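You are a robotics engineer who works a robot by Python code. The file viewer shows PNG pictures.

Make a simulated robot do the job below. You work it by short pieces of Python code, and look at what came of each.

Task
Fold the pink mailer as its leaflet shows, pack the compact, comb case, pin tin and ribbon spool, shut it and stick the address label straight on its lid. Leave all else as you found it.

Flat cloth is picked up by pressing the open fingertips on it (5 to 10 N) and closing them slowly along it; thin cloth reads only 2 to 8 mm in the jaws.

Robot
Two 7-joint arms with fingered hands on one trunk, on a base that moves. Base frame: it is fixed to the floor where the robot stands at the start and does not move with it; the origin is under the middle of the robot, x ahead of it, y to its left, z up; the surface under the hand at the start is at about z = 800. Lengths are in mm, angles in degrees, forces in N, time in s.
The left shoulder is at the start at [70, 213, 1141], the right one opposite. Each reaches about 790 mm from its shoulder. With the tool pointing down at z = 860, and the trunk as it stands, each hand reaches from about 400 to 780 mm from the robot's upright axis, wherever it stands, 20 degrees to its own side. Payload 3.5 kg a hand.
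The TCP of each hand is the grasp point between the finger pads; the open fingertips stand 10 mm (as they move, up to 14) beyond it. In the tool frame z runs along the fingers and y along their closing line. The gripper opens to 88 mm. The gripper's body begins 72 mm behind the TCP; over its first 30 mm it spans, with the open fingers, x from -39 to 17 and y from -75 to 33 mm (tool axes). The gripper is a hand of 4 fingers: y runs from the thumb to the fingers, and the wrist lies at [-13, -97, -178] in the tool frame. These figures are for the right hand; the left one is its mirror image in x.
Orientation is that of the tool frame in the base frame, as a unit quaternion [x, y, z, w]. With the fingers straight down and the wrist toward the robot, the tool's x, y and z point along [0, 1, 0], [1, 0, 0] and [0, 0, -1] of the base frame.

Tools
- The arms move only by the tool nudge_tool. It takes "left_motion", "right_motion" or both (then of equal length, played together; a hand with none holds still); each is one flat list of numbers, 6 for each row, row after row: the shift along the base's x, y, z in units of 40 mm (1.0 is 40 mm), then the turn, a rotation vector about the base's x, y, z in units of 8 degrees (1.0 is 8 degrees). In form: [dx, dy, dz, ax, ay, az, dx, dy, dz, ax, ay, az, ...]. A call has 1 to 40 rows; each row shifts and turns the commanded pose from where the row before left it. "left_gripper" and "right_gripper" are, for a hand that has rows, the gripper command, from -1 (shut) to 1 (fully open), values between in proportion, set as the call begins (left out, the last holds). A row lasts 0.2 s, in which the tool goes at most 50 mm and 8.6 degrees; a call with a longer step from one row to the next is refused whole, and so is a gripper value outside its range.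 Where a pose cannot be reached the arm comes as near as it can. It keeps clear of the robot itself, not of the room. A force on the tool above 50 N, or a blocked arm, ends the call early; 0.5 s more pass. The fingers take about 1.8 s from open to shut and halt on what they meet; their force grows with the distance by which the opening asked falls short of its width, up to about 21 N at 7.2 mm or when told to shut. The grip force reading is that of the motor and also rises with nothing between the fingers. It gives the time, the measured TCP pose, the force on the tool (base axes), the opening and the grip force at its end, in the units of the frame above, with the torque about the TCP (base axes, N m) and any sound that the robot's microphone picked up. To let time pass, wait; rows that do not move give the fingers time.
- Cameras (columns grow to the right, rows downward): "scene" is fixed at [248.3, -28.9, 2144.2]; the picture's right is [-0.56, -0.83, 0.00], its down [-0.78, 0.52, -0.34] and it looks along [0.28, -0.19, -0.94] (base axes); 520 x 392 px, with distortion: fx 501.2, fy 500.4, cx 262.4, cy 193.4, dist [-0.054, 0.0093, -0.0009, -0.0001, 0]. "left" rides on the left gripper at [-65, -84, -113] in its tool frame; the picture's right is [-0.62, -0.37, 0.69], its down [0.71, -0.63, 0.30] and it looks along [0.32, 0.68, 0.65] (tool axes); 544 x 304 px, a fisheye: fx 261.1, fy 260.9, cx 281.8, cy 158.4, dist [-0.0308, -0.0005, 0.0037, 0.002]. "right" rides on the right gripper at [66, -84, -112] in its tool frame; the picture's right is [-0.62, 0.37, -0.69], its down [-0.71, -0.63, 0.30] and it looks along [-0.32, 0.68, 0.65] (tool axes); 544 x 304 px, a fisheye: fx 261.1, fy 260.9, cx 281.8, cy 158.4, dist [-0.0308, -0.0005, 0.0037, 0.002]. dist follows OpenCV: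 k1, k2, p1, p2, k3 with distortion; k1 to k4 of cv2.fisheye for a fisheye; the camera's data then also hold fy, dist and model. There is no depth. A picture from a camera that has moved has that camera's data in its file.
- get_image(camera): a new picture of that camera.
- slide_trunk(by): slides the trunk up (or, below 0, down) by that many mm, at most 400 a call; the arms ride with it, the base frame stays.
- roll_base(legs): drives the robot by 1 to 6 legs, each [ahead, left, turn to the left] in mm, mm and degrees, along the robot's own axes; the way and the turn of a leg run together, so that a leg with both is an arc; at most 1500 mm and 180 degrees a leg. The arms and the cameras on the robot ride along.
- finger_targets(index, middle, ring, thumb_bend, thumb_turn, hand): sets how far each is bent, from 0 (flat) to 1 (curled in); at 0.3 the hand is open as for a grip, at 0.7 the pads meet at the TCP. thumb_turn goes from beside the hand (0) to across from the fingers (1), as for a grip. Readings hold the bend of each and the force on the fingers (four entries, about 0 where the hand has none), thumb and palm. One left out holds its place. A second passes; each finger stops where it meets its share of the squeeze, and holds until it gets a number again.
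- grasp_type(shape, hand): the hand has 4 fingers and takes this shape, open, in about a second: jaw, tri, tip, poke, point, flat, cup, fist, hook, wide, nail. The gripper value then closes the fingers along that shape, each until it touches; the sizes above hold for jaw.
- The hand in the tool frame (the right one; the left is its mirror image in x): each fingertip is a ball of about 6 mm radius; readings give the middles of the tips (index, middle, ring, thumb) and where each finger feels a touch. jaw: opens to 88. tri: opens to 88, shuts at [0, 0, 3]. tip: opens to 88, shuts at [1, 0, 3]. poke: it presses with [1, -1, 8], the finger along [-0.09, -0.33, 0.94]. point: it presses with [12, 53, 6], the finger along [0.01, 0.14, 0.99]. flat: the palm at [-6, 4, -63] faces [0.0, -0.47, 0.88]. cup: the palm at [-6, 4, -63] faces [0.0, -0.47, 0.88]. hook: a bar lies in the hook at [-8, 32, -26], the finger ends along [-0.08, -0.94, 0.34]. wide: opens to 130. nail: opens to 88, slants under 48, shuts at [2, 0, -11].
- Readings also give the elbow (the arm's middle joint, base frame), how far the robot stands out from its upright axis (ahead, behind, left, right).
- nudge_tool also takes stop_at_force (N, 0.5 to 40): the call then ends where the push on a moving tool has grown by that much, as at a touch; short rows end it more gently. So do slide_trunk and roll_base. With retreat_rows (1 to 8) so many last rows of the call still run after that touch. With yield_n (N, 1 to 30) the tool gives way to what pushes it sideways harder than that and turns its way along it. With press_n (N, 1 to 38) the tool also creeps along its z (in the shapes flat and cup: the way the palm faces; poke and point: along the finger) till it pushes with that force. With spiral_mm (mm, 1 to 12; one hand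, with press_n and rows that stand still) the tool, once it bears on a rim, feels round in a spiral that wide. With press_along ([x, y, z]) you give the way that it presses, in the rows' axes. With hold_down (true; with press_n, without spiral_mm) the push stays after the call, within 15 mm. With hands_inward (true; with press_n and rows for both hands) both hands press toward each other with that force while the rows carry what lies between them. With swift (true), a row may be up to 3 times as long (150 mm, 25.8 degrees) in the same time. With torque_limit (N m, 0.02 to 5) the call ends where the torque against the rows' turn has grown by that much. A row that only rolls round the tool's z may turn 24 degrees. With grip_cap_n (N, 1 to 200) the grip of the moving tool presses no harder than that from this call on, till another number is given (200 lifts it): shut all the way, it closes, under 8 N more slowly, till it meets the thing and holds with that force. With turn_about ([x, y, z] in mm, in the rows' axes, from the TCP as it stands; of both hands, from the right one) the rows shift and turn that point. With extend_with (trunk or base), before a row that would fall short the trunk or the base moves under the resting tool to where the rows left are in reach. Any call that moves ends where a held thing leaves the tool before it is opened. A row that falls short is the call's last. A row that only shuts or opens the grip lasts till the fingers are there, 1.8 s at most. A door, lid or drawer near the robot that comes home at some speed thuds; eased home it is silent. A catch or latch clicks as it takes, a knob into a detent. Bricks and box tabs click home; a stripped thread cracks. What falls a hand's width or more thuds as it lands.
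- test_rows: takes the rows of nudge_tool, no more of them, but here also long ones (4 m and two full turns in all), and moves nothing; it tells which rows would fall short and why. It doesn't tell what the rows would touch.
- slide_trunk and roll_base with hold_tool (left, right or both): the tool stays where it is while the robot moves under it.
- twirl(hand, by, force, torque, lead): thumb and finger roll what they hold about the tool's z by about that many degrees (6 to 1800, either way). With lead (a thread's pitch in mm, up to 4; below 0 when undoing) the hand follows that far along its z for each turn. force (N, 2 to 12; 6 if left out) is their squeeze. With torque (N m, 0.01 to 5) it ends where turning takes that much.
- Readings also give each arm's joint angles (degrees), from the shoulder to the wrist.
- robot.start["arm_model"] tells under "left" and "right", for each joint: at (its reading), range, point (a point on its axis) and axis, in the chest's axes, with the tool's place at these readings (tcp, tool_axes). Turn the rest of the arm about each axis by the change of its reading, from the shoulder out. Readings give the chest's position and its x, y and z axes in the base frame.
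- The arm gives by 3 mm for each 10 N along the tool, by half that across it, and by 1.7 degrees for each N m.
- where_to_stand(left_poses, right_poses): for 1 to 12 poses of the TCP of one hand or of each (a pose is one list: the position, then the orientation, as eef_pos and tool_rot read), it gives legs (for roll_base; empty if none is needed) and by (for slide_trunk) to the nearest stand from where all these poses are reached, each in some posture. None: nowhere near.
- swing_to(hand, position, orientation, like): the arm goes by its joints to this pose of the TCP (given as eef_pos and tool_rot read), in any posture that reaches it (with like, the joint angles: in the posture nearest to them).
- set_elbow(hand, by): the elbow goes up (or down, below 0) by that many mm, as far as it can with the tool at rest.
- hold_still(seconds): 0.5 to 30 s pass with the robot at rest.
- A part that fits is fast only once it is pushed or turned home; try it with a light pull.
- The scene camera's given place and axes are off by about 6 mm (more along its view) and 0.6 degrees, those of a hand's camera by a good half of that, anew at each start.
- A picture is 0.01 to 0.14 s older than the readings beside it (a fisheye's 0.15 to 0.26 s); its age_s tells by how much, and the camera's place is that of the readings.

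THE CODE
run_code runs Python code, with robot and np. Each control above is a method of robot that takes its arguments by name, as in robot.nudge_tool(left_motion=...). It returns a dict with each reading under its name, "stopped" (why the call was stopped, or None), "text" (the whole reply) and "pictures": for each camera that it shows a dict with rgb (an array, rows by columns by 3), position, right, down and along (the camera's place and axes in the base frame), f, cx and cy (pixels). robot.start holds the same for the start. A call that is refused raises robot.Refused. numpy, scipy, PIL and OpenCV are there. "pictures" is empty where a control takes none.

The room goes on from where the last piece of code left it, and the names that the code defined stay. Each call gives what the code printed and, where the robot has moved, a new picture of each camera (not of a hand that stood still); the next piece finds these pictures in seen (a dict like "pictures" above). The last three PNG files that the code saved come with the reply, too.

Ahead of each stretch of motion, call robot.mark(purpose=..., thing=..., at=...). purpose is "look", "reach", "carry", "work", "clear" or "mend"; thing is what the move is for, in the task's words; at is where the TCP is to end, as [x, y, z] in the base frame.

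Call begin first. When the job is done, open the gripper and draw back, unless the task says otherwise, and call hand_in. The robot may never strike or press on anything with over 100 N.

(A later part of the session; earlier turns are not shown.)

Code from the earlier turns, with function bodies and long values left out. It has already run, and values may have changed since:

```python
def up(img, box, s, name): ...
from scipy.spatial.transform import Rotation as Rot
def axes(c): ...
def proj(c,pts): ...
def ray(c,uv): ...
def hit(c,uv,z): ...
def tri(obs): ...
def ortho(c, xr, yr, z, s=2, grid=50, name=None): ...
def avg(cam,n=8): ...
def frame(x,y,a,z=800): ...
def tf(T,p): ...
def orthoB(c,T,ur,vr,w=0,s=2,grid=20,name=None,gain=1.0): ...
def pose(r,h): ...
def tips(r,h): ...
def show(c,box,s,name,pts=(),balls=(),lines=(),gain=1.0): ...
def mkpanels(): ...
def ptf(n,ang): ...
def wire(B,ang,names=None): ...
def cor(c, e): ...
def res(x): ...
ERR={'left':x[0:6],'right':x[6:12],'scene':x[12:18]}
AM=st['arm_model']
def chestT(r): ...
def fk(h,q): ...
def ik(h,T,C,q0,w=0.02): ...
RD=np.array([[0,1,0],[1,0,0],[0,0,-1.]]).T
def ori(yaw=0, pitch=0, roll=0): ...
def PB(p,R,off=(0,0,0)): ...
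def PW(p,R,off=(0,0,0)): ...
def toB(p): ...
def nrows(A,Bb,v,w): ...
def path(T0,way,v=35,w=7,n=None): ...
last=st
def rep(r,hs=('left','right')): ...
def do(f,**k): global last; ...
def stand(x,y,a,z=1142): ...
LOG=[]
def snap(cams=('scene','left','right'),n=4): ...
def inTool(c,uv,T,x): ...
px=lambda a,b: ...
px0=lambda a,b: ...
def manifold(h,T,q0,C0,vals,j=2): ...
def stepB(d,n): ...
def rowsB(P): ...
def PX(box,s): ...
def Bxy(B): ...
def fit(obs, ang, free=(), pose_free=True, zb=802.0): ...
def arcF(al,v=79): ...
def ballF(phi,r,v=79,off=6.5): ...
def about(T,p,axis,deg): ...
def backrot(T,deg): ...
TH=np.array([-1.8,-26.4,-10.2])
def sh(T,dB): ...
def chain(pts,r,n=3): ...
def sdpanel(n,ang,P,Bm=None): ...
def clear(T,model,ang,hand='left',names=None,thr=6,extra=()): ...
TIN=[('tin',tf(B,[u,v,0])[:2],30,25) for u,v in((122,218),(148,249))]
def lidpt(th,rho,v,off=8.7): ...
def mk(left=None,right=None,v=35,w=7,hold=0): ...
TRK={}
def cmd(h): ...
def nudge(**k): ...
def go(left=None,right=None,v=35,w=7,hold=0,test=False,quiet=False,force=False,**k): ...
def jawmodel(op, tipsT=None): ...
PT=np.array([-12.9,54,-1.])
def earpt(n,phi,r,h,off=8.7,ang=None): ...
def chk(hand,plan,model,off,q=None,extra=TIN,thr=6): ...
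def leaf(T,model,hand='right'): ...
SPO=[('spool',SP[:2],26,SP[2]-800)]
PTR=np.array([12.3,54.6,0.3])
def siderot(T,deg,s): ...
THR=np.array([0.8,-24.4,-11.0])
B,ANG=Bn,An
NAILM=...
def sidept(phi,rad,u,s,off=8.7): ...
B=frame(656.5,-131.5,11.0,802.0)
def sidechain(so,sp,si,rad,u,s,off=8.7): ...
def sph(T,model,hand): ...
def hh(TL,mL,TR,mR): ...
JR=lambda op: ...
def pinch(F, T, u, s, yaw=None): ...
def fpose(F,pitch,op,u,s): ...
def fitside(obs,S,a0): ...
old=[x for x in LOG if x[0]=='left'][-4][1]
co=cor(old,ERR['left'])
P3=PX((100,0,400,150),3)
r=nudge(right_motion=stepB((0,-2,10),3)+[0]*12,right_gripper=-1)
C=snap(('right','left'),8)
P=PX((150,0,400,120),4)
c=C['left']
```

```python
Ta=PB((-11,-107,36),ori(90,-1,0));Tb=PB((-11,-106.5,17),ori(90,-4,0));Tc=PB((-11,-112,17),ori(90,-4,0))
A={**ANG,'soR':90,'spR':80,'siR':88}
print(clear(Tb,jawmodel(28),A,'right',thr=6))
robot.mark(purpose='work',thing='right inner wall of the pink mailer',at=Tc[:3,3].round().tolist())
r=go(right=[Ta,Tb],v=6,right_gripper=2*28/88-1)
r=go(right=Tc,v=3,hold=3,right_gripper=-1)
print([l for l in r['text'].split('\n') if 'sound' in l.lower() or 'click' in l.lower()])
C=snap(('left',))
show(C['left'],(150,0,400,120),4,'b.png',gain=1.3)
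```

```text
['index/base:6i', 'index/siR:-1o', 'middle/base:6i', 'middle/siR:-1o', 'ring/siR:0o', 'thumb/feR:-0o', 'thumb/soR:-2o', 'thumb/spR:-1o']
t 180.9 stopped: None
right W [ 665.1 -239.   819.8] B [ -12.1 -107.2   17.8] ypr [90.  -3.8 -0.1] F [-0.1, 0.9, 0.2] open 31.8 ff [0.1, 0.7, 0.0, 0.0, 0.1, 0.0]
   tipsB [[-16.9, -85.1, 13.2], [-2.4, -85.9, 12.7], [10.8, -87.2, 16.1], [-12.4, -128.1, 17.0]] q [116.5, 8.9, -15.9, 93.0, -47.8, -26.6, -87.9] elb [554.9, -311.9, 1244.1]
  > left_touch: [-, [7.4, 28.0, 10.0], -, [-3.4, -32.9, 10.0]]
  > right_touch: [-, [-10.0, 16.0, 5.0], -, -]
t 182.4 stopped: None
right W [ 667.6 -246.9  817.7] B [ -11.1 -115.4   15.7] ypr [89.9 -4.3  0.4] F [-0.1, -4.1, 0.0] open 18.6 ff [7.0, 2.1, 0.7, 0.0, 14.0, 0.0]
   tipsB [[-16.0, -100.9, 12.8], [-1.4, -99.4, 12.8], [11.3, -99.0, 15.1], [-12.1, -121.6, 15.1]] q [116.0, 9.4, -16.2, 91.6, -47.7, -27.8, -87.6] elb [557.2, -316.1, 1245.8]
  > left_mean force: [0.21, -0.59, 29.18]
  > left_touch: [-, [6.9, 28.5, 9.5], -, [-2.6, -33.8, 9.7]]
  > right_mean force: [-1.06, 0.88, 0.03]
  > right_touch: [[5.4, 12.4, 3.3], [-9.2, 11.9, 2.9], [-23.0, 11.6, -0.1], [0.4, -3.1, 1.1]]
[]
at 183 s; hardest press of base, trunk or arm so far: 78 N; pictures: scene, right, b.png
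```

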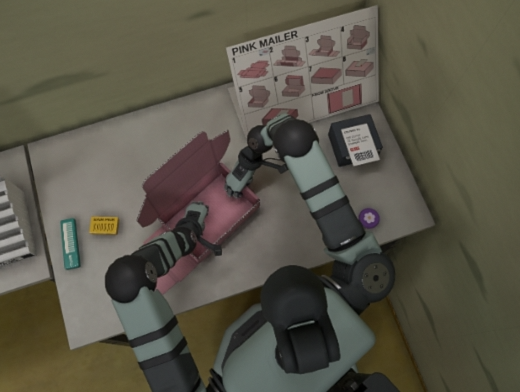

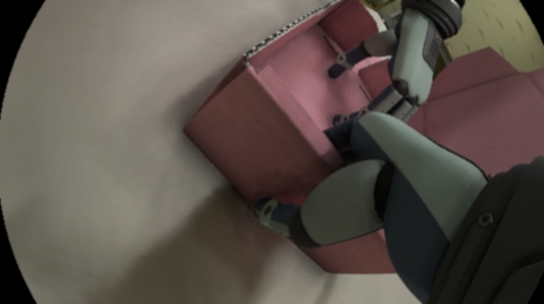

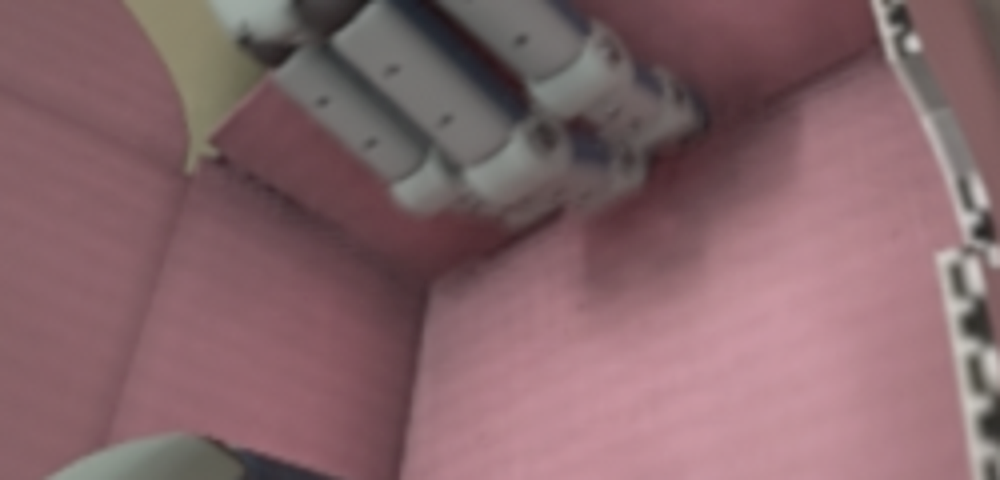

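```python
P=PX((150,0,400,120),4);c=C['left']
for p in[(762,107),(850,66),(490,255),(560,215),(430,283)]: print(p,toB(hit(c,P(*p),803)).round(1))
print(toB(cmd('right')[:3,3]).round(1),toB(TRK['right'][:3,3]).round(1))
r=nudge(right_motion=stepB((0,-5,1),4)+[0]*12,stop_at_force=14);rep(r,('right',))
print([l for l in r['text'].split('\n') if 'sound' in l.lower() or 'click' in l.lower()])
C=snap(('left',))
show(C['left'],(150,0,400,120),4,'b.png',gain=1.3)
```

```text
(762, 107) [ -24.2 -106.     1. ]
(850, 66) [ -44.9 -105.2    1. ]
(490, 255) [  53.7 -107.2    1. ]
(560, 215) [  30.8 -106.6    1. ]
(430, 283) [  76.3 -110.6    1. ]
[ -11. -112.   17.] [ -11. -112.   17.]
t 184.6 stopped: None
right W [ 668.3 -248.1  818.9] B [ -10.7 -116.7   16.9] ypr [90.  -4.1  0.3] F [0.3, -1.0, -0.2] open 11.4 ff [8.0, 3.7, 2.2, 0.0, 15.2, 0.0]
   tipsB [[-16.9, -103.1, 13.2], [-1.5, -102.6, 14.6], [12.3, -103.7, 16.0], [-11.5, -120.4, 16.4]] q [115.9, 9.9, -16.5, 91.2, -48.1, -28.3, -87.8] elb [556.4, -319.3, 1240.8]
  > left_mean force: [-1.47, 2.03, 29.57]
  > left_touch: [[-8.2, 30.4, 9.9], [7.0, 28.5, 9.2], -, [-3.3, -32.9, 8.8]]
  > right_mean force: [-1.41, -1.21, -0.3]
  > right_touch: [[5.6, 8.9, 2.3], [-10.0, 8.7, 1.9], [-22.7, 9.2, 0.3], [0.4, 1.2, 1.0]]
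[]
at 185 s; hardest press of base, trunk or arm so far: 78 N; pictures: scene, right, b.png
```

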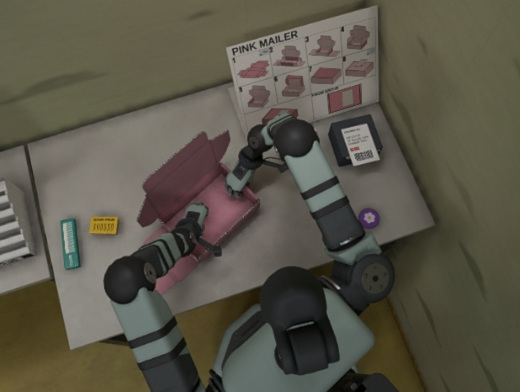

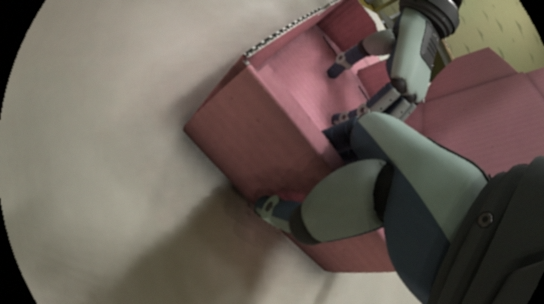

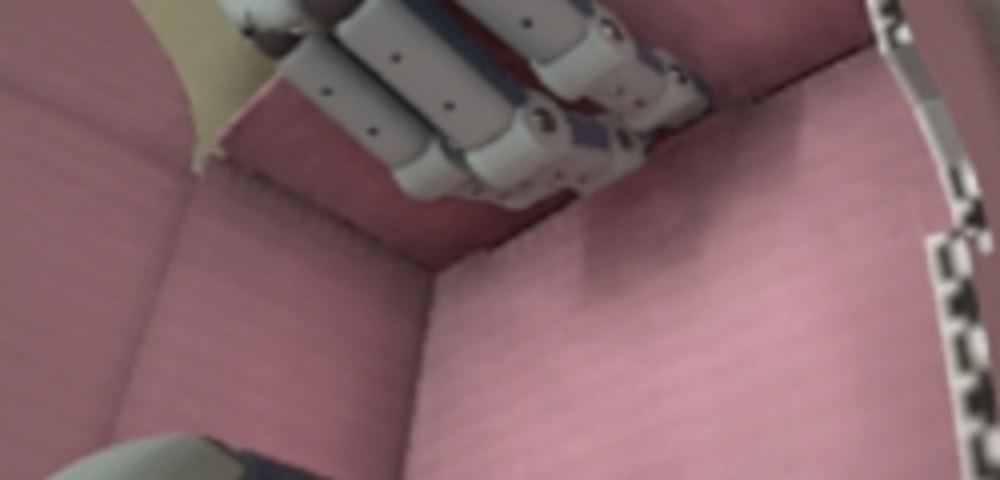

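```python
print([k_ for k_ in r if not k_.startswith(('left_','right_'))]); print(r['text'][:200])
r=go(right=PB((-11,-111,20),ori(90,-4,0)),v=4,hold=1,right_gripper=2*34/88-1)
print([l for l in r['text'].split('\n') if 'sound' in l.lower() or 'click' in l.lower()])
C=snap(('left',))
show(C['left'],(150,0,400,120),4,'b.png',gain=1.3)
```

```text
['stopped', 'text', 'clock', "right joints allow a turn about the tool's z of", 'trunk travel left (down, up)', 'robot x, y, heading', 'stands out', 'chest position', 'chest axes', 'hardest press of base, trunk or arm so far', 'stops so far', 'pictures']
clock: 184.6
left_eef_pos: [648.5, -100.2, 813.4]
left_tool_rot: [0.913, 0.409, 0.003, 0.004]
left_ft_force: [-1.1, 2.1, 28.9]
left_mean force: [-1.47, 2.03, 29.57]
left_still pressing with: 28
left_m
t 186.4 stopped: None
right W [ 667.  -242.3  822.1] B [ -10.8 -110.8   20.1] ypr [89.9 -3.8  0. ] F [-0.1, 0.6, 1.2] open 35.6 ff [0.0, 0.0, 0.1, 0.1, 0.0, 0.0]
   tipsB [[-15.7, -87.7, 15.6], [-1.6, -87.7, 15.5], [12.1, -88.3, 18.0], [-10.9, -134.7, 20.0]] q [116.7, 9.4, -16.3, 92.4, -48.1, -27.4, -87.9] elb [559.2, -314.4, 1247.9]
  > left_touch: [[-8.1, 28.9, 9.5], [6.5, 27.8, 10.1], -, [-3.8, -31.9, 8.5]]
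[]
at 186 s; hardest press of base, trunk or arm so far: 78 N; pictures: scene, right, b.png
```

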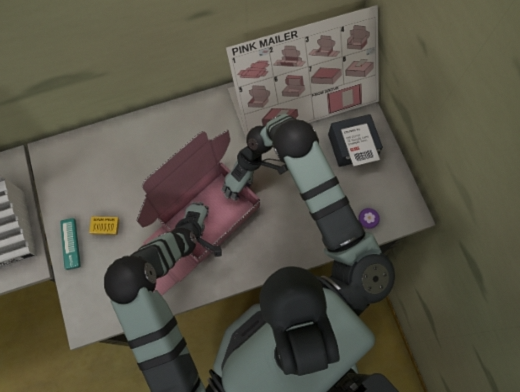

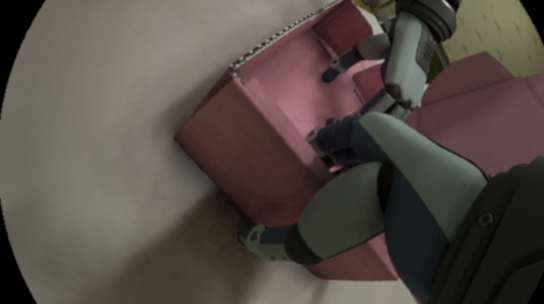

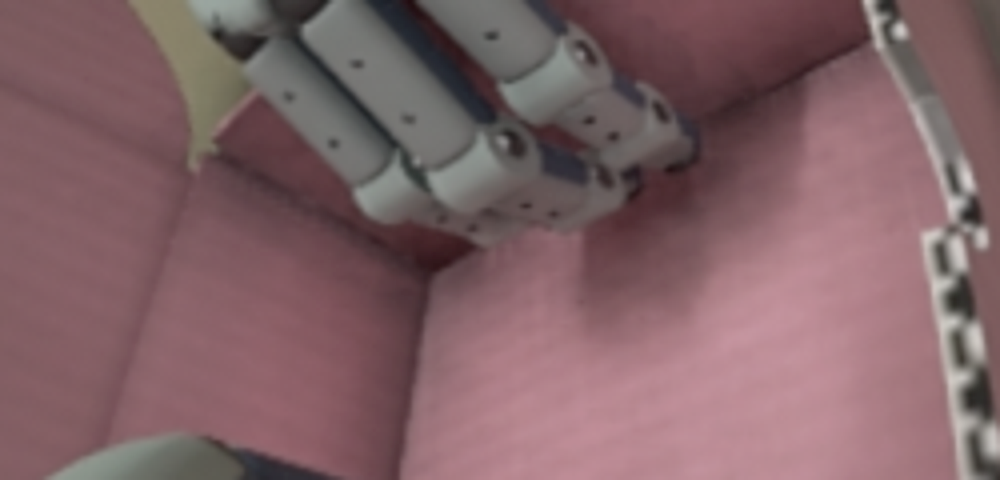

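```python
ANG.update(soR=90,spR=90,siR=90)
seen_t=set()
for kk,c,l in LOG:
    t=l.get('clock')
    if t in seen_t or t<118 or t>155: continue
    seen_t.add(t)
    T=pose(l,'right');e=Rot.from_matrix(B[:3,:3].T@T[:3,:3]@RD.T).as_euler('ZYX',degrees=True)*[1,-1,1]
    print(t,l['right_shape'],'ypr',e.round(),'thumb',toB(tips(l,'right')[3]).round(1),'F',l['right_ft_force'],'ff',l['right_finger forces'][4],l['right_touch'][3] if isinstance(l['right_touch'],list) else l['right_touch'],l['right_bend'])
print(NAILM.keys(), TIN, SPO, TH, THR, PT, PTR)
print(AM['left']['range'])
C=snap(('scene',),6)
show(C['scene'],(40,120,300,330),4,'a.png',lines=wire(B,ANG))
```

```text
119.1 point ypr [57. 12.  0.] thumb [ -28.2 -177.4   56.7] F [-0.5, -0.4, -0.5] ff 0.1 None [0.29, 1.0, 1.0, 0.99, 0.88]
125.1 point ypr [47.  5.  0.] thumb [ -81.9 -204.8   74.8] F [0.1, -0.6, 0.7] ff 0.1 None [0.29, 1.0, 1.0, 0.99, 0.88]
132.0 fingers ypr [25. -3.  2.] thumb [ -97.6 -233.4    6.9] F [0.2, 0.5, -0.1] ff 0.0 None [0.9, 0.93, 0.95, 0.43, 1.0]
136.9 fingers ypr [24. -9. -9.] thumb [ -82.2 -233.5   29. ] F [-2.0, 0.5, -0.4] ff 2.5 [-0.8, -21.9, -3.8] [0.9, 0.93, 0.95, 0.41, 1.0]
139.6 fingers ypr [ 18. -19. -30.] thumb [ -70.8 -193.2   95.2] F [0.3, 0.6, -0.7] ff 0.0 [-0.8, -21.9, -3.8] [0.9, 0.93, 0.95, 0.42, 1.0]
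143.7 fingers ypr [30. -3.  2.] thumb [ -96.6 -235.8   10.2] F [-0.2, 0.9, 0.2] ff 0.1 [-0.8, -21.9, -3.8] [0.9, 0.93, 0.95, 0.42, 1.0]
149.0 fingers ypr [30. -3.  2.] thumb [ -71.3 -199.8   89.7] F [-0.3, -0.9, -0.1] ff 0.0 [-0.3, -21.2, -6.6] [0.9, 0.93, 0.95, 0.42, 1.0]
150.3 fingers ypr [32. -1. -5.] thumb [ -25.7 -263.9   39.9] F [-0.2, 1.2, -0.4] ff 0.1 [-0.3, -21.2, -6.6] [0.9, 0.93, 0.95, 0.42, 1.0]
154.4 fingers ypr [42.  7. -0.] thumb [ -49.7 -247.9   38.9] F [0.0, -0.1, -0.5] ff 0.5 [2.3, -23.2, -17.3] [0.9, 0.93, 0.95, 0.42, 1.0]
dict_keys(['thumb', 'fist', 'palm', 'wrist', 'cam']) [('tin', array([778.13799369, 110.21769464]), 30, 25), ('tin', array([800.99412596, 143.60327862]), 30, 25)] [('spool', array([ 686.54506518, -436.78177031]), 26, np.float64(28.426952221591705))] [ -1.8 -26.4 -10.2] [  0.8 -24.4 -11. ] [-12.9  54.   -1. ] [12.3 54.6  0.3]
[[-66.0, 170.0], [-23.0, 147.0], [-147.0, 147.0], [2.0, 144.0], [-84.0, 84.0], [-115.0, 115.0], [-172.0, 172.0]]
at 186 s; hardest press of base, trunk or arm so far: 78 N; pictures: a.png
```

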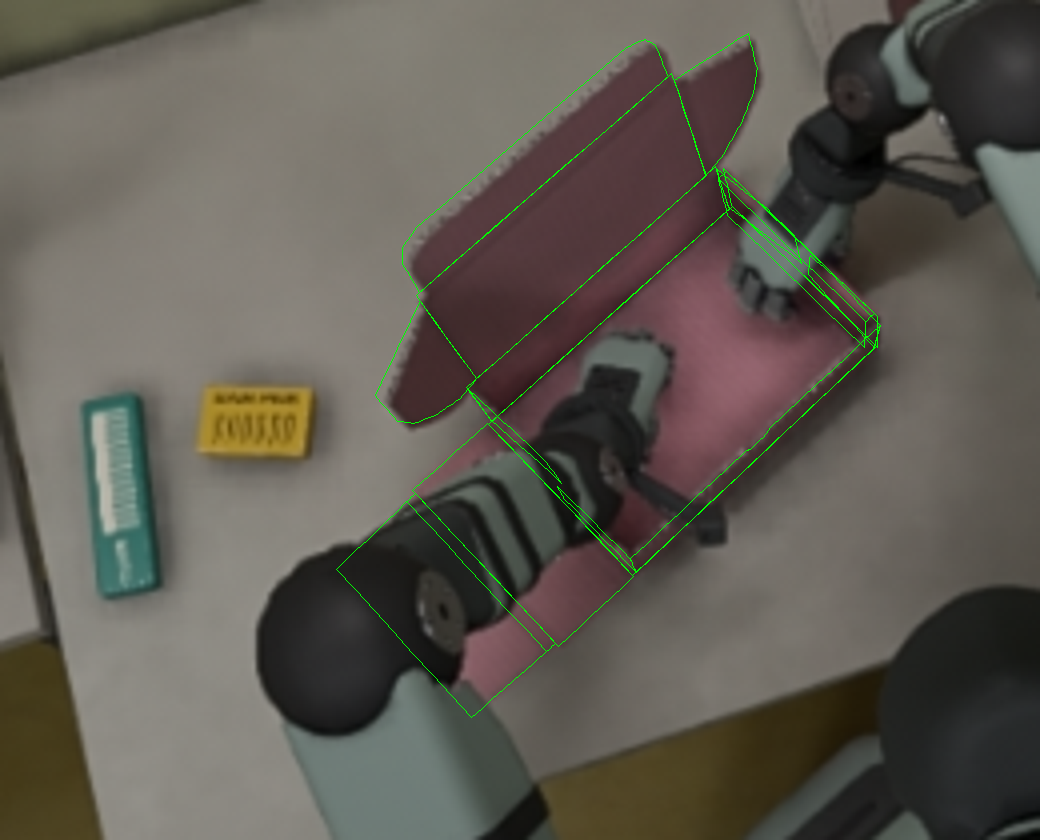

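```python
qR=np.array(last['right_joint angles']);qL=np.array(last['left_joint angles'])
IDXL=np.array([-4.5,28,3.0])
WR=[PB((-11,-111,60),ori(88,-2,0)),PB((-10,-105,98),ori(80,0,0)),PB((-7,-70,98),ori(62,0,0)),PB((-4,-38,70),ori(51,0,0)),PB((-3,-35,19),ori(51,0,0))]
WL=[PB((-2,36,50),ori(-51,0,0)),PB((-2,45,95),ori(-45,5,0)),PB((10,90,118),ori(-28,18,0)),PB((45,135,124),ori(-12,30,0),IDXL),PB((55,143,124),ori(-8,35,0),IDXL)]
for TL,TR in zip(WL,WR):
    qR,eR,_=ik('right',TR,chestT(last),qR);qL,eL,_=ik('left',TL,chestT(last),qL)
    print('R',qR.round(),round(eR,1),clear(TR,jawmodel(44),ANG,'right',thr=8),'| L',qL.round(),round(eL,1),clear(TL,jawmodel(45),ANG,'left',thr=8),hh(TL,jawmodel(45),TR,jawmodel(44)))
TP=PB((107,143,122),ori(-8,35,0),IDXL);qL,eL,_=ik('left',TP,chestT(last),qL);print(qL.round(),clear(TP,jawmodel(45),{**ANG,'dfL':-25,'lid':-10},'left',thr=8))
for p,o in[((40,200,110),(-30,10,0)),((-25,278,30),(-62,-3,2)),((-25,275,4.5),(-62,-3,2)),((-25,250,8),(-62,3,2)),((-35,180,120),(-55,7,0))]:
    T=PB(p,ori(*o),TH);qL,eL,pp=ik('left',T,chestT(last),qL);print(p,T[:3,3].round(),qL.round(),round(eL,1),clear(T,NAILM,ANG,'left',thr=8,extra=TIN))
go(left=WL,right=WR,v=25,test=True)
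```

```text
R [123.  11. -17.  95. -50. -31. -85.] 0.0 [] | L [124. -11.  29. 104.   2.  13. -28.] 0.0 [] 71.0
R [130.  12. -17. 100. -49. -28. -79.] 0.0 [] | L [132.  -8.  32. 113.   5.  19. -21.] 0.0 [] 79.9
R [134.   7. -14. 111. -42. -11. -67.] 0.0 [] | L [135.  -7.  32. 125.  18.  43.  -0.] 0.0 [] 100.6
R [131.   3.  -8. 115. -36.   3. -57.] 0.0 [] | L [125. -20.  34. 129.  69.  57.  58.] 0.1 [] 136.0
R [122.   4.  -7. 111. -36.   8. -59.] 0.0 [] | L [119. -20.  34. 125.  81.  57.  67.] 9.4 ['middle/dfL:5i'] 131.5
[122. -19.  27. 116.  59.  57.  48.] ['index/dfL:-1i', 'middle/dfL:3i']
(40, 200, 110) [684.  65. 907.] [133.  11.  17. 117.  -2.  24. -30.] 0.0 ['fist/dfL:6o', 'palm/dfL:5o']
(-25, 278, 30) [597. 118. 821.] [124.  19.   4. 116. -18.   5. -74.] 0.0 []
(-25, 275, 4.5) [597. 115. 795.] [119.  18.   5. 114. -19.   7. -75.] 0.0 ['thumb/table:-1', 'fist/siL:7i']
(-25, 250, 8) [603.  90. 801.] [117.  20.   7. 115. -23.  10. -77.] 0.0 ['thumb/siL:0i', 'thumb/table:3']
(-35, 180, 120) [609.  21. 915.] [137.  14.  16. 126. -13.  14. -54.] 0.0 []
11 every row is in reach
at 186 s; hardest press of base, trunk or arm so far: 78 N; pictures: scene
```

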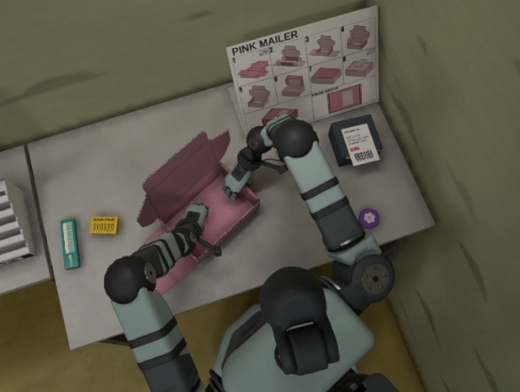

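```python
qL=np.array(last['left_joint angles'])
WL=[PB((-2,36,50),ori(-51,0,0)),PB((-2,45,95),ori(-48,3,0)),PB((5,100,115),ori(-42,12,0)),PB((35,135,124),ori(-36,20,0),IDXL),PB((48,140,124),ori(-35,22,0),IDXL)]
TP=PB((104,140,122),ori(-35,22,0),IDXL)
for TL in WL:
    qL,eL,_=ik('left',TL,chestT(last),qL)
    print(qL.round(),round(eL,1),clear(TL,jawmodel(45),ANG,'left',thr=10))
qL,eL,_=ik('left',TP,chestT(last),qL);print(qL.round(),clear(TP,jawmodel(45),{**ANG,'dfL':-25,'lid':-10},'left',thr=8))
go(left=WL,right=WR,v=25,test=True)
```

```text
[124. -11.  29. 104.   2.  13. -28.] 0.0 []
[132.  -7.  31. 111.   3.  14. -24.] 0.0 []
[135.   2.  25. 123.  -3.  29. -30.] 0.0 []
[132.  13.  18. 129. -15.  41. -45.] 0.0 []
[130.  15.  17. 128. -18.  42. -48.] 0.0 ['middle/dfL:7i', 'ring/dfL:1i']
[127.  14.  17. 115. -16.  33. -45.] ['index/dfL:1i', 'middle/dfL:-1i', 'ring/dfL:-0i']
10 every row is in reach
at 186 s; hardest press of base, trunk or arm so far: 78 N; pictures: scene
```

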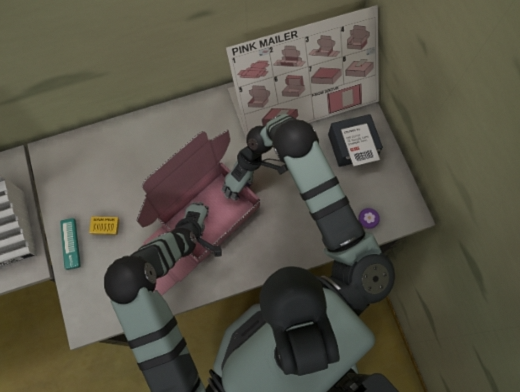

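```python
WL[-1]=PB((38,140,124),ori(-35,22,0),IDXL);WL[-2]=PB((30,132,124),ori(-37,19,0),IDXL)
robot.mark(purpose='reach',thing='floor and left dust flap of the pink mailer',at=WR[-1][:3,3].round().tolist())
r=go(left=WL,right=WR,v=22,right_gripper=2*46/88-1)
C=snap()
show(C['right'],(0,0,544,304),2,'a.png',lines=wire(B,ANG))
show(C['left'],(0,0,544,304),2,'b.png',lines=wire(B,ANG))
show(C['scene'],(100,120,300,300),5,'c.png',lines=wire(B,ANG))
```

```text
t 189.8 stopped: None
left W [643.8  29.6 914.4] B [ 18.3 160.6 112.4] ypr [-35.1  22.    0. ] F [0.1, 0.6, 0.2] open 44.7 ff [0.0, 0.0, 0.1, 0.0, 0.0, 0.0]
   tipsB [[38.6, 140.3, 119.4], [45.3, 153.0, 120.0], [53.5, 164.1, 123.6], [-3.1, 175.0, 98.8]] q [127.7, 19.5, 18.8, 130.8, -17.5, 45.2, -54.3] elb [448.4, 247.5, 1292.5]
right W [ 659.9 -166.3  821.3] B [ -3.3 -34.8  19.3] ypr [51.  -0.2 -0.2] F [0.6, -0.2, -0.4] open 44.9 ff [0.1, 0.1, 0.0, 0.0, 0.0, 0.0]
   tipsB [[10.9, -9.2, 16.1], [21.8, -18.3, 16.3], [33.9, -26.7, 19.1], [-22.6, -58.0, 16.9]] q [121.9, 3.6, -6.8, 112.0, -35.7, 9.2, -60.2] elb [548.2, -282.1, 1277.5]
at 190 s; hardest press of base, trunk or arm so far: 78 N; pictures: scene, right, left, a.png, b.png, c.png
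```

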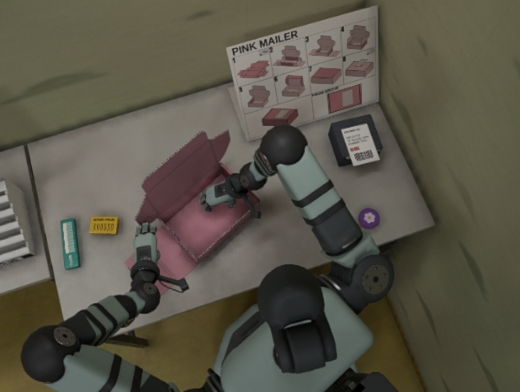

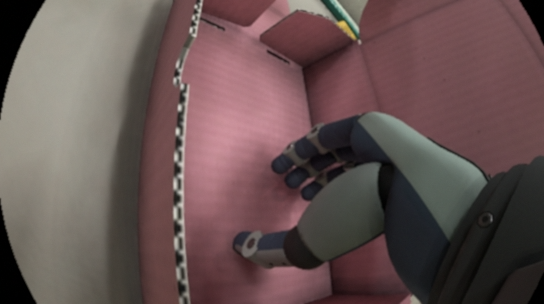

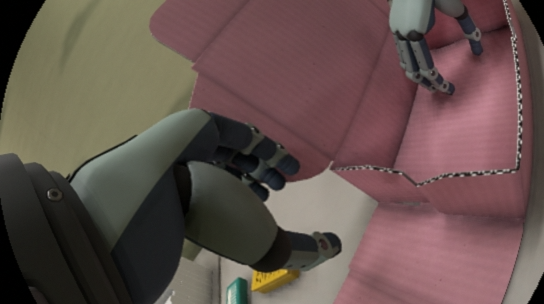

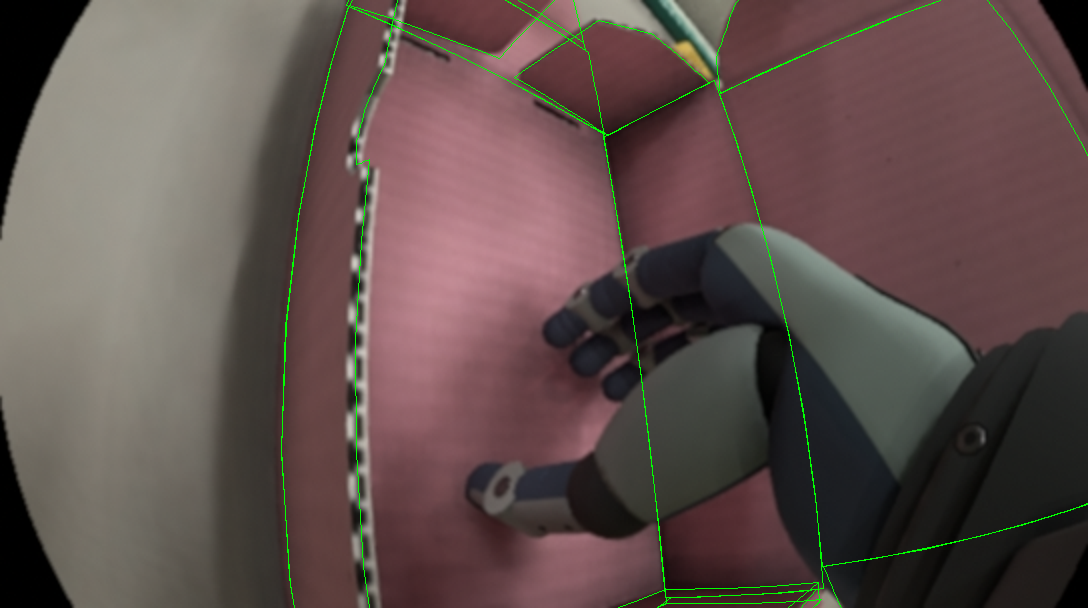

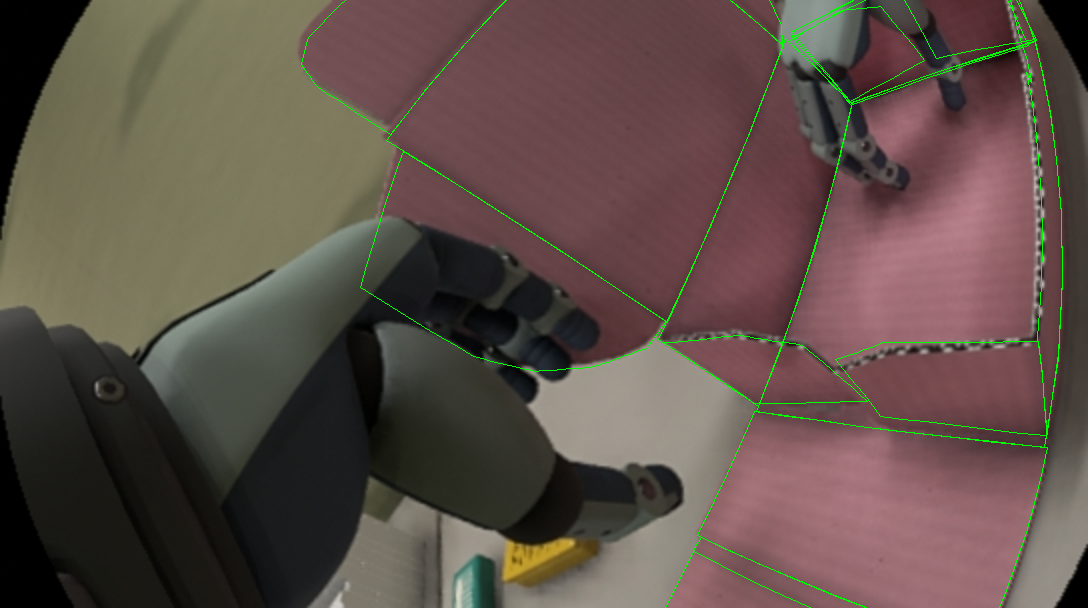

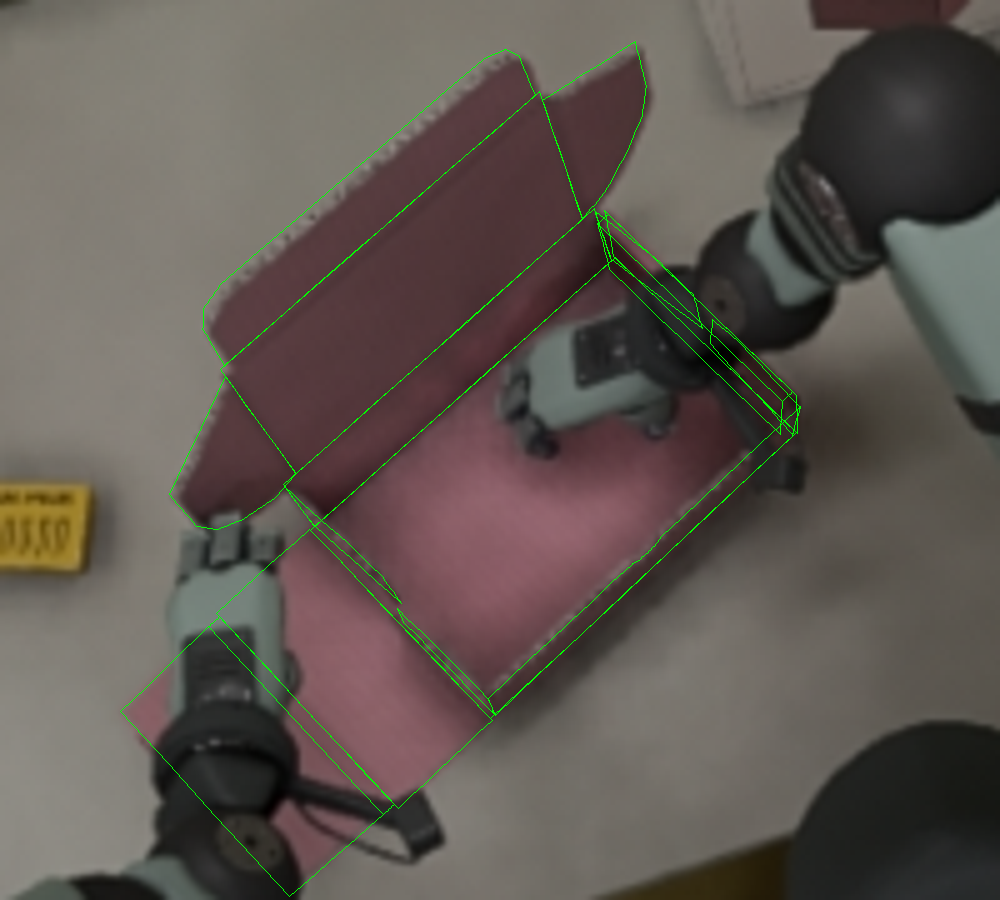

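```python
robot.mark(purpose='work',thing='floor of the pink mailer (hold it down)',at=tf(B,[-3,-35,10]).round().tolist())
r=nudge(right_motion=[0,0,-0.12,0,0,0]*2+[0]*6,press_n=22,hold_down=True);rep(r,('right',))
TP=PB((104,140,124),ori(-35,22,0),IDXL)
robot.mark(purpose='work',thing='left dust flap of the pink mailer',at=TP[:3,3].round().tolist())
r=go(left=TP,v=14,hold=1)
C=snap(('left','scene'))
A={**ANG,'dfL':-25,'lid':-8}
show(C['left'],(0,0,544,304),2,'b.png',lines=wire(B,A))
show(C['scene'],(100,120,300,300),5,'c.png',lines=wire(B,A))
```

```text
t 190.9 stopped: None
right W [ 661.6 -163.1  813.1] B [ -1.  -32.   11.1] ypr [51.1  0.4 -0.3] F [-2.1, -2.2, 28.0] open 46.1 ff [13.4, 2.2, 0.1, 0.1, 12.5, 0.1]
   tipsB [[11.4, -8.5, 8.1], [23.4, -15.9, 8.4], [36.1, -23.8, 11.2], [-20.5, -57.0, 8.2]] q [119.4, 3.7, -6.4, 109.9, -35.9, 9.7, -60.2] elb [551.2, -280.6, 1263.8]
  > right_touch: [[8.6, 27.3, 9.8], [-7.3, 28.6, 10.7], -, [2.8, -35.7, 8.7]]
t 192.6 stopped: None
left W [708.4  40.2 915.7] B [ 83.7 158.6 113.7] ypr [-35.2  22.1  -0. ] F [-1.7, 0.4, 1.0] open 44.4 ff [0.1, 2.2, 0.0, 0.0, 0.0, 0.1]
   tipsB [[104.0, 138.3, 120.8], [110.0, 151.4, 121.5], [118.9, 162.2, 124.9], [62.4, 173.1, 100.1]] q [125.8, 17.0, 19.8, 115.9, -14.1, 33.8, -47.9] elb [457.3, 235.2, 1286.8]
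  > left_touch: [-, [10.0, 43.9, -3.3], -, -]
  > right_touch: [[8.5, 34.7, 9.6], [-6.5, 29.1, 9.2], -, [3.9, -32.5, 8.5]]
at 193 s; hardest press of base, trunk or arm so far: 78 N; pictures: scene, right, left, b.png, c.png
```

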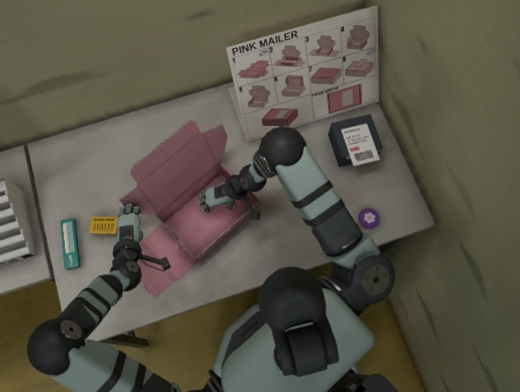

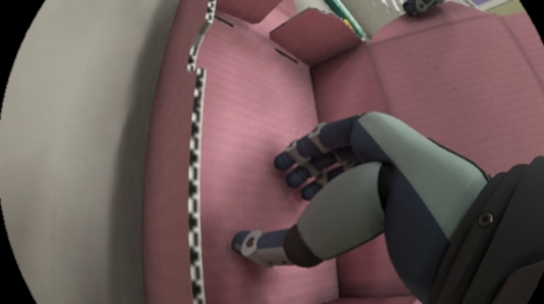

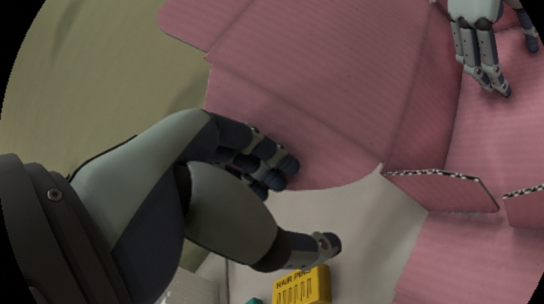

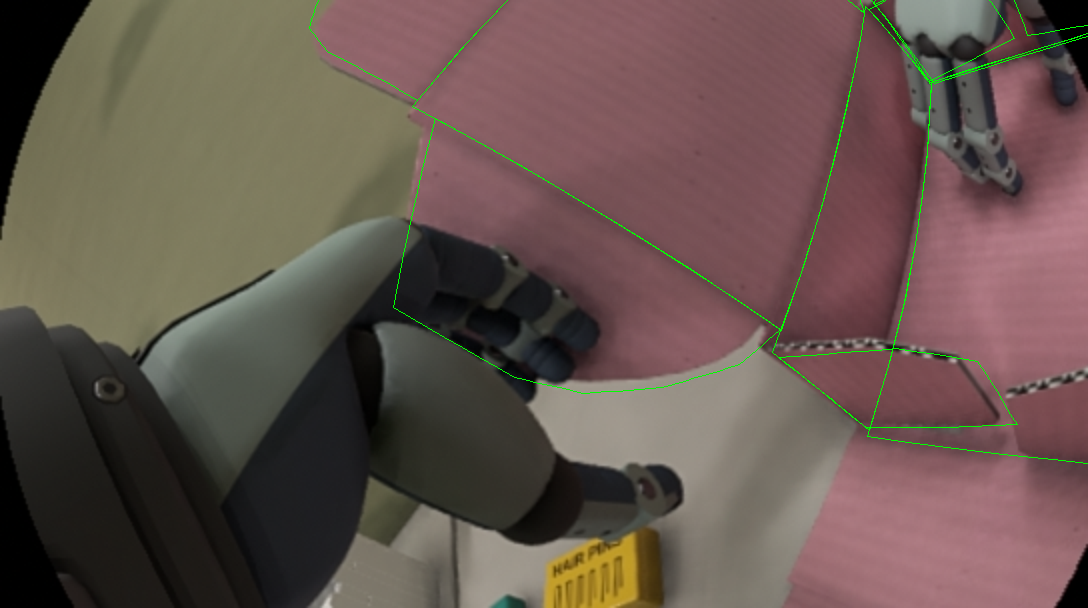

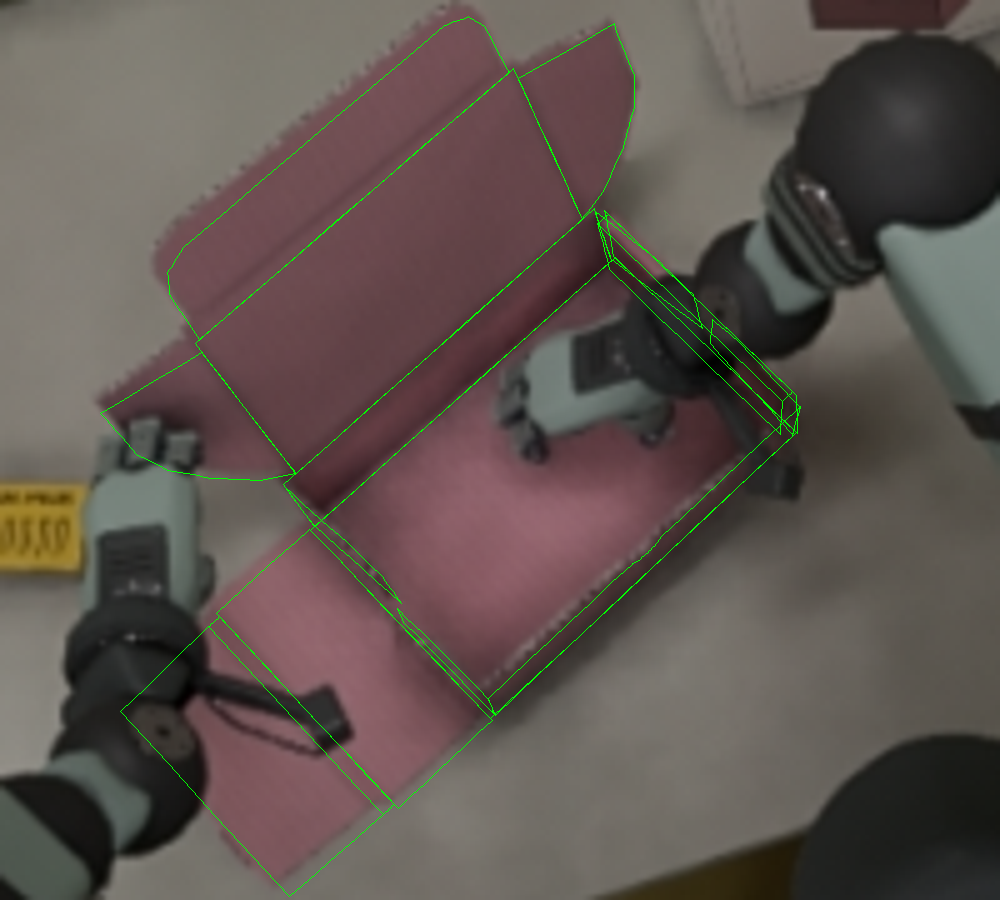

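```python
WL=[PB((62,150,124),ori(-38,18,0),IDXL),PB((10,225,95),ori(-50,7,1)),PB((-22,284,42),ori(-62,-3,2),TH)]
robot.mark(purpose='reach',thing='left side flap of the pink mailer',at=WL[-1][:3,3].round().tolist())
r=go(left=WL,v=28,quiet=True)
do(robot.grasp_type,shape='nail',hand='left')
T1=PB((-20,280,26),ori(-62,-3,2),TH)
r=go(left=T1,v=5,left_gripper=-0.2,quiet=True)
r=do(robot.finger_targets,index=0.9,hand='left');rep(r)
print(r['left_bend'],r['left_fingertips'])
C=snap()
show(C['left'],(0,0,544,304),2,'b.png',lines=wire(B,ANG))
show(C['right'],(0,0,544,304),2,'a.png',lines=wire(B,ANG))
show(C['scene'],(100,120,300,300),5,'c.png',lines=wire(B,ANG))
```

```text
t 199.1 stopped: None
left W [601.6 118.  816.8] B [ -6.3 255.4  14.8] ypr [-62.3  -3.1   1.9] F [0.6, 0.0, -0.3] open 7.9 ff [0.1, 0.0, 0.0, 0.1, 0.0, 0.0]
   tipsB [[-16.8, 262.7, 45.5], [-1.2, 259.7, 55.1], [9.6, 266.7, 62.8], [-19.4, 276.0, 28.5]] q [122.8, 20.5, 6.3, 115.3, -15.8, 4.6, -75.1] elb [458.2, 259.8, 1268.2]
right W [ 661.7 -163.   811.7] B [ -0.9 -31.9   9.7] ypr [51.1  0.2 -0.3] F [0.4, 0.2, 21.2] open 45.6 ff [7.2, 0.8, 0.0, 0.0, 13.0, 0.0]
   tipsB [[14.3, -5.6, 7.0], [24.2, -15.9, 6.3], [36.3, -23.7, 9.7], [-18.5, -54.1, 6.9]] q [119.8, 3.6, -6.4, 110.2, -35.8, 9.8, -60.2] elb [553.1, -281.9, 1265.8]
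  > left_mean force: [0.01, -0.01, 0.05]
  > right_mean force: [0.2, 0.7, 20.91]
  > right_touch: [[8.0, 32.4, 10.1], [-6.2, 27.7, 9.9], -, [2.8, -31.9, 9.3]]
[0.89, 0.93, 0.95, 0.42, 1.0] [[-4.9, -13.0, -30.2], [7.8, -3.6, -39.9], [20.9, -5.2, -47.1], [-1.6, -25.1, -12.4]]
at 199 s; hardest press of base, trunk or arm so far: 78 N; pictures: scene, left, b.png, a.png, c.png
```

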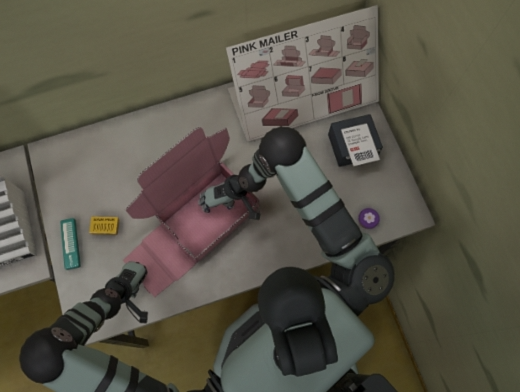

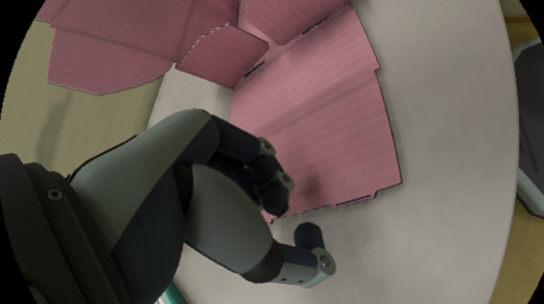

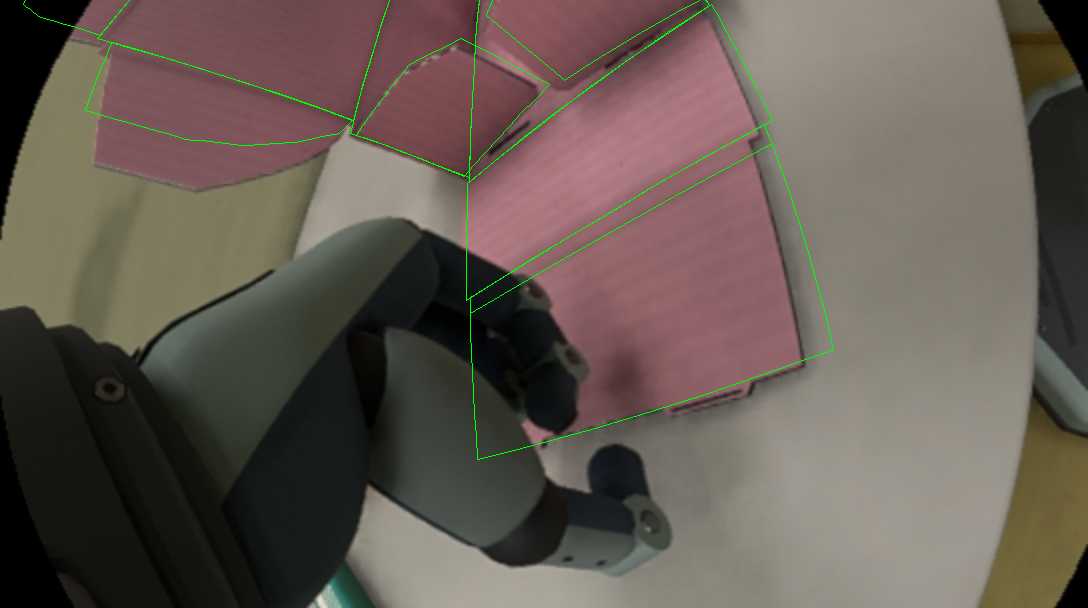

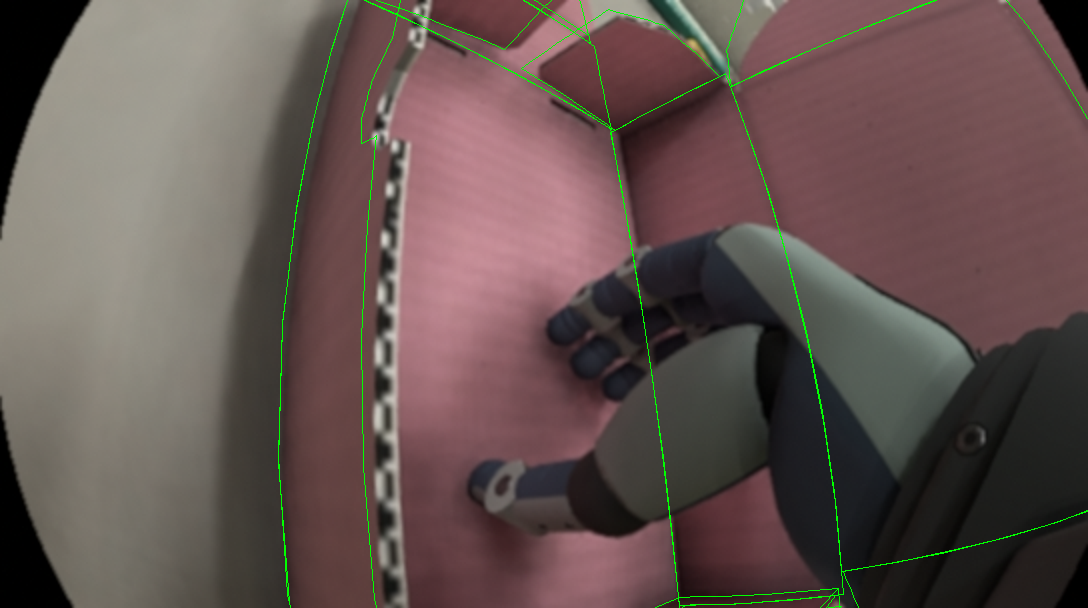

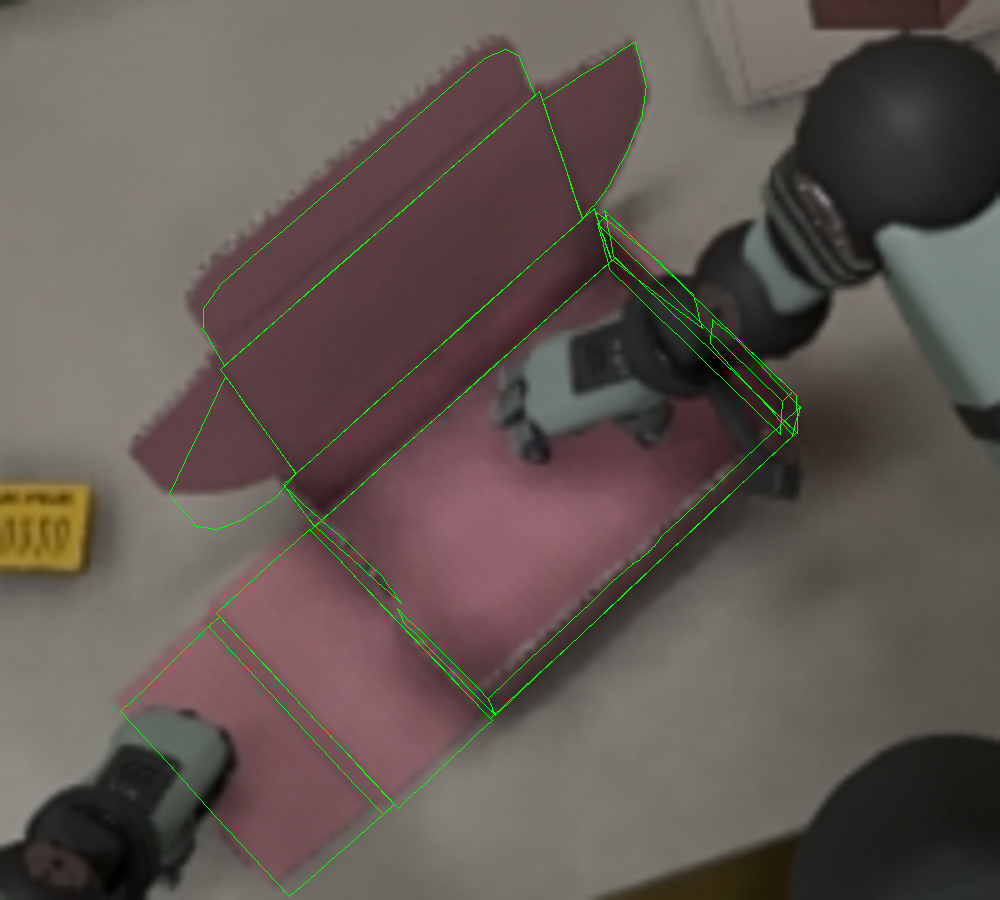

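```python
P2=PX((0,0,544,304),2);Ps=PX((100,120,300,300),5);cl,cr,cs=C['left'],C['right'],C['scene']
obs=[(cl,P2(803,365),'siL',(-70.5,259.5)),(cl,P2(757,136),'soL',(-76,186)),(cl,P2(708,10),'base',(-76,117)),(cl,P2(468,178),'base',(75,114)),(cl,P2(600,428),'siL',((-20,259.5),(20,259.5))),
(cr,P2(620,132),'base',(75,114)),(cr,P2(690,560),'base',((75,-100),(75,100))),(cs,Ps(118,697),'siL',(70.5,259.5)),(cl,P2(93,163),'dfL',(262,166)),(cl,P2(197,190),'dfL',(215,166)),(cl,P2(100,42),'lid',(289,105)),(cr,P2(398,450),'front',((-144.5,-100),(-144.5,-20)))]
Bn,a=fit(obs,{**ANG,'dfL':0},free=('dfL','lid','front'))
show(cl,(0,0,544,304),2,'b.png',lines=wire(Bn,a))
show(cs,(100,120,300,300),5,'c.png',lines=wire(Bn,a))
```

```text
pose [ 658.9 -131.3    9.7] {'dfL': -9.0, 'lid': -0.1, 'front': 87.0} res [  1.4  -0.4  -0.7  -1.8  -2.8   1.   -2.4   0.7  -1.4  -1.5   3.2   7.3
  -0.9   0.3  -2.9   0.6 -10.3  -0.2  -0.9   0.4   0. ]
at 199 s; hardest press of base, trunk or arm so far: 78 N; pictures: b.png, c.png
```

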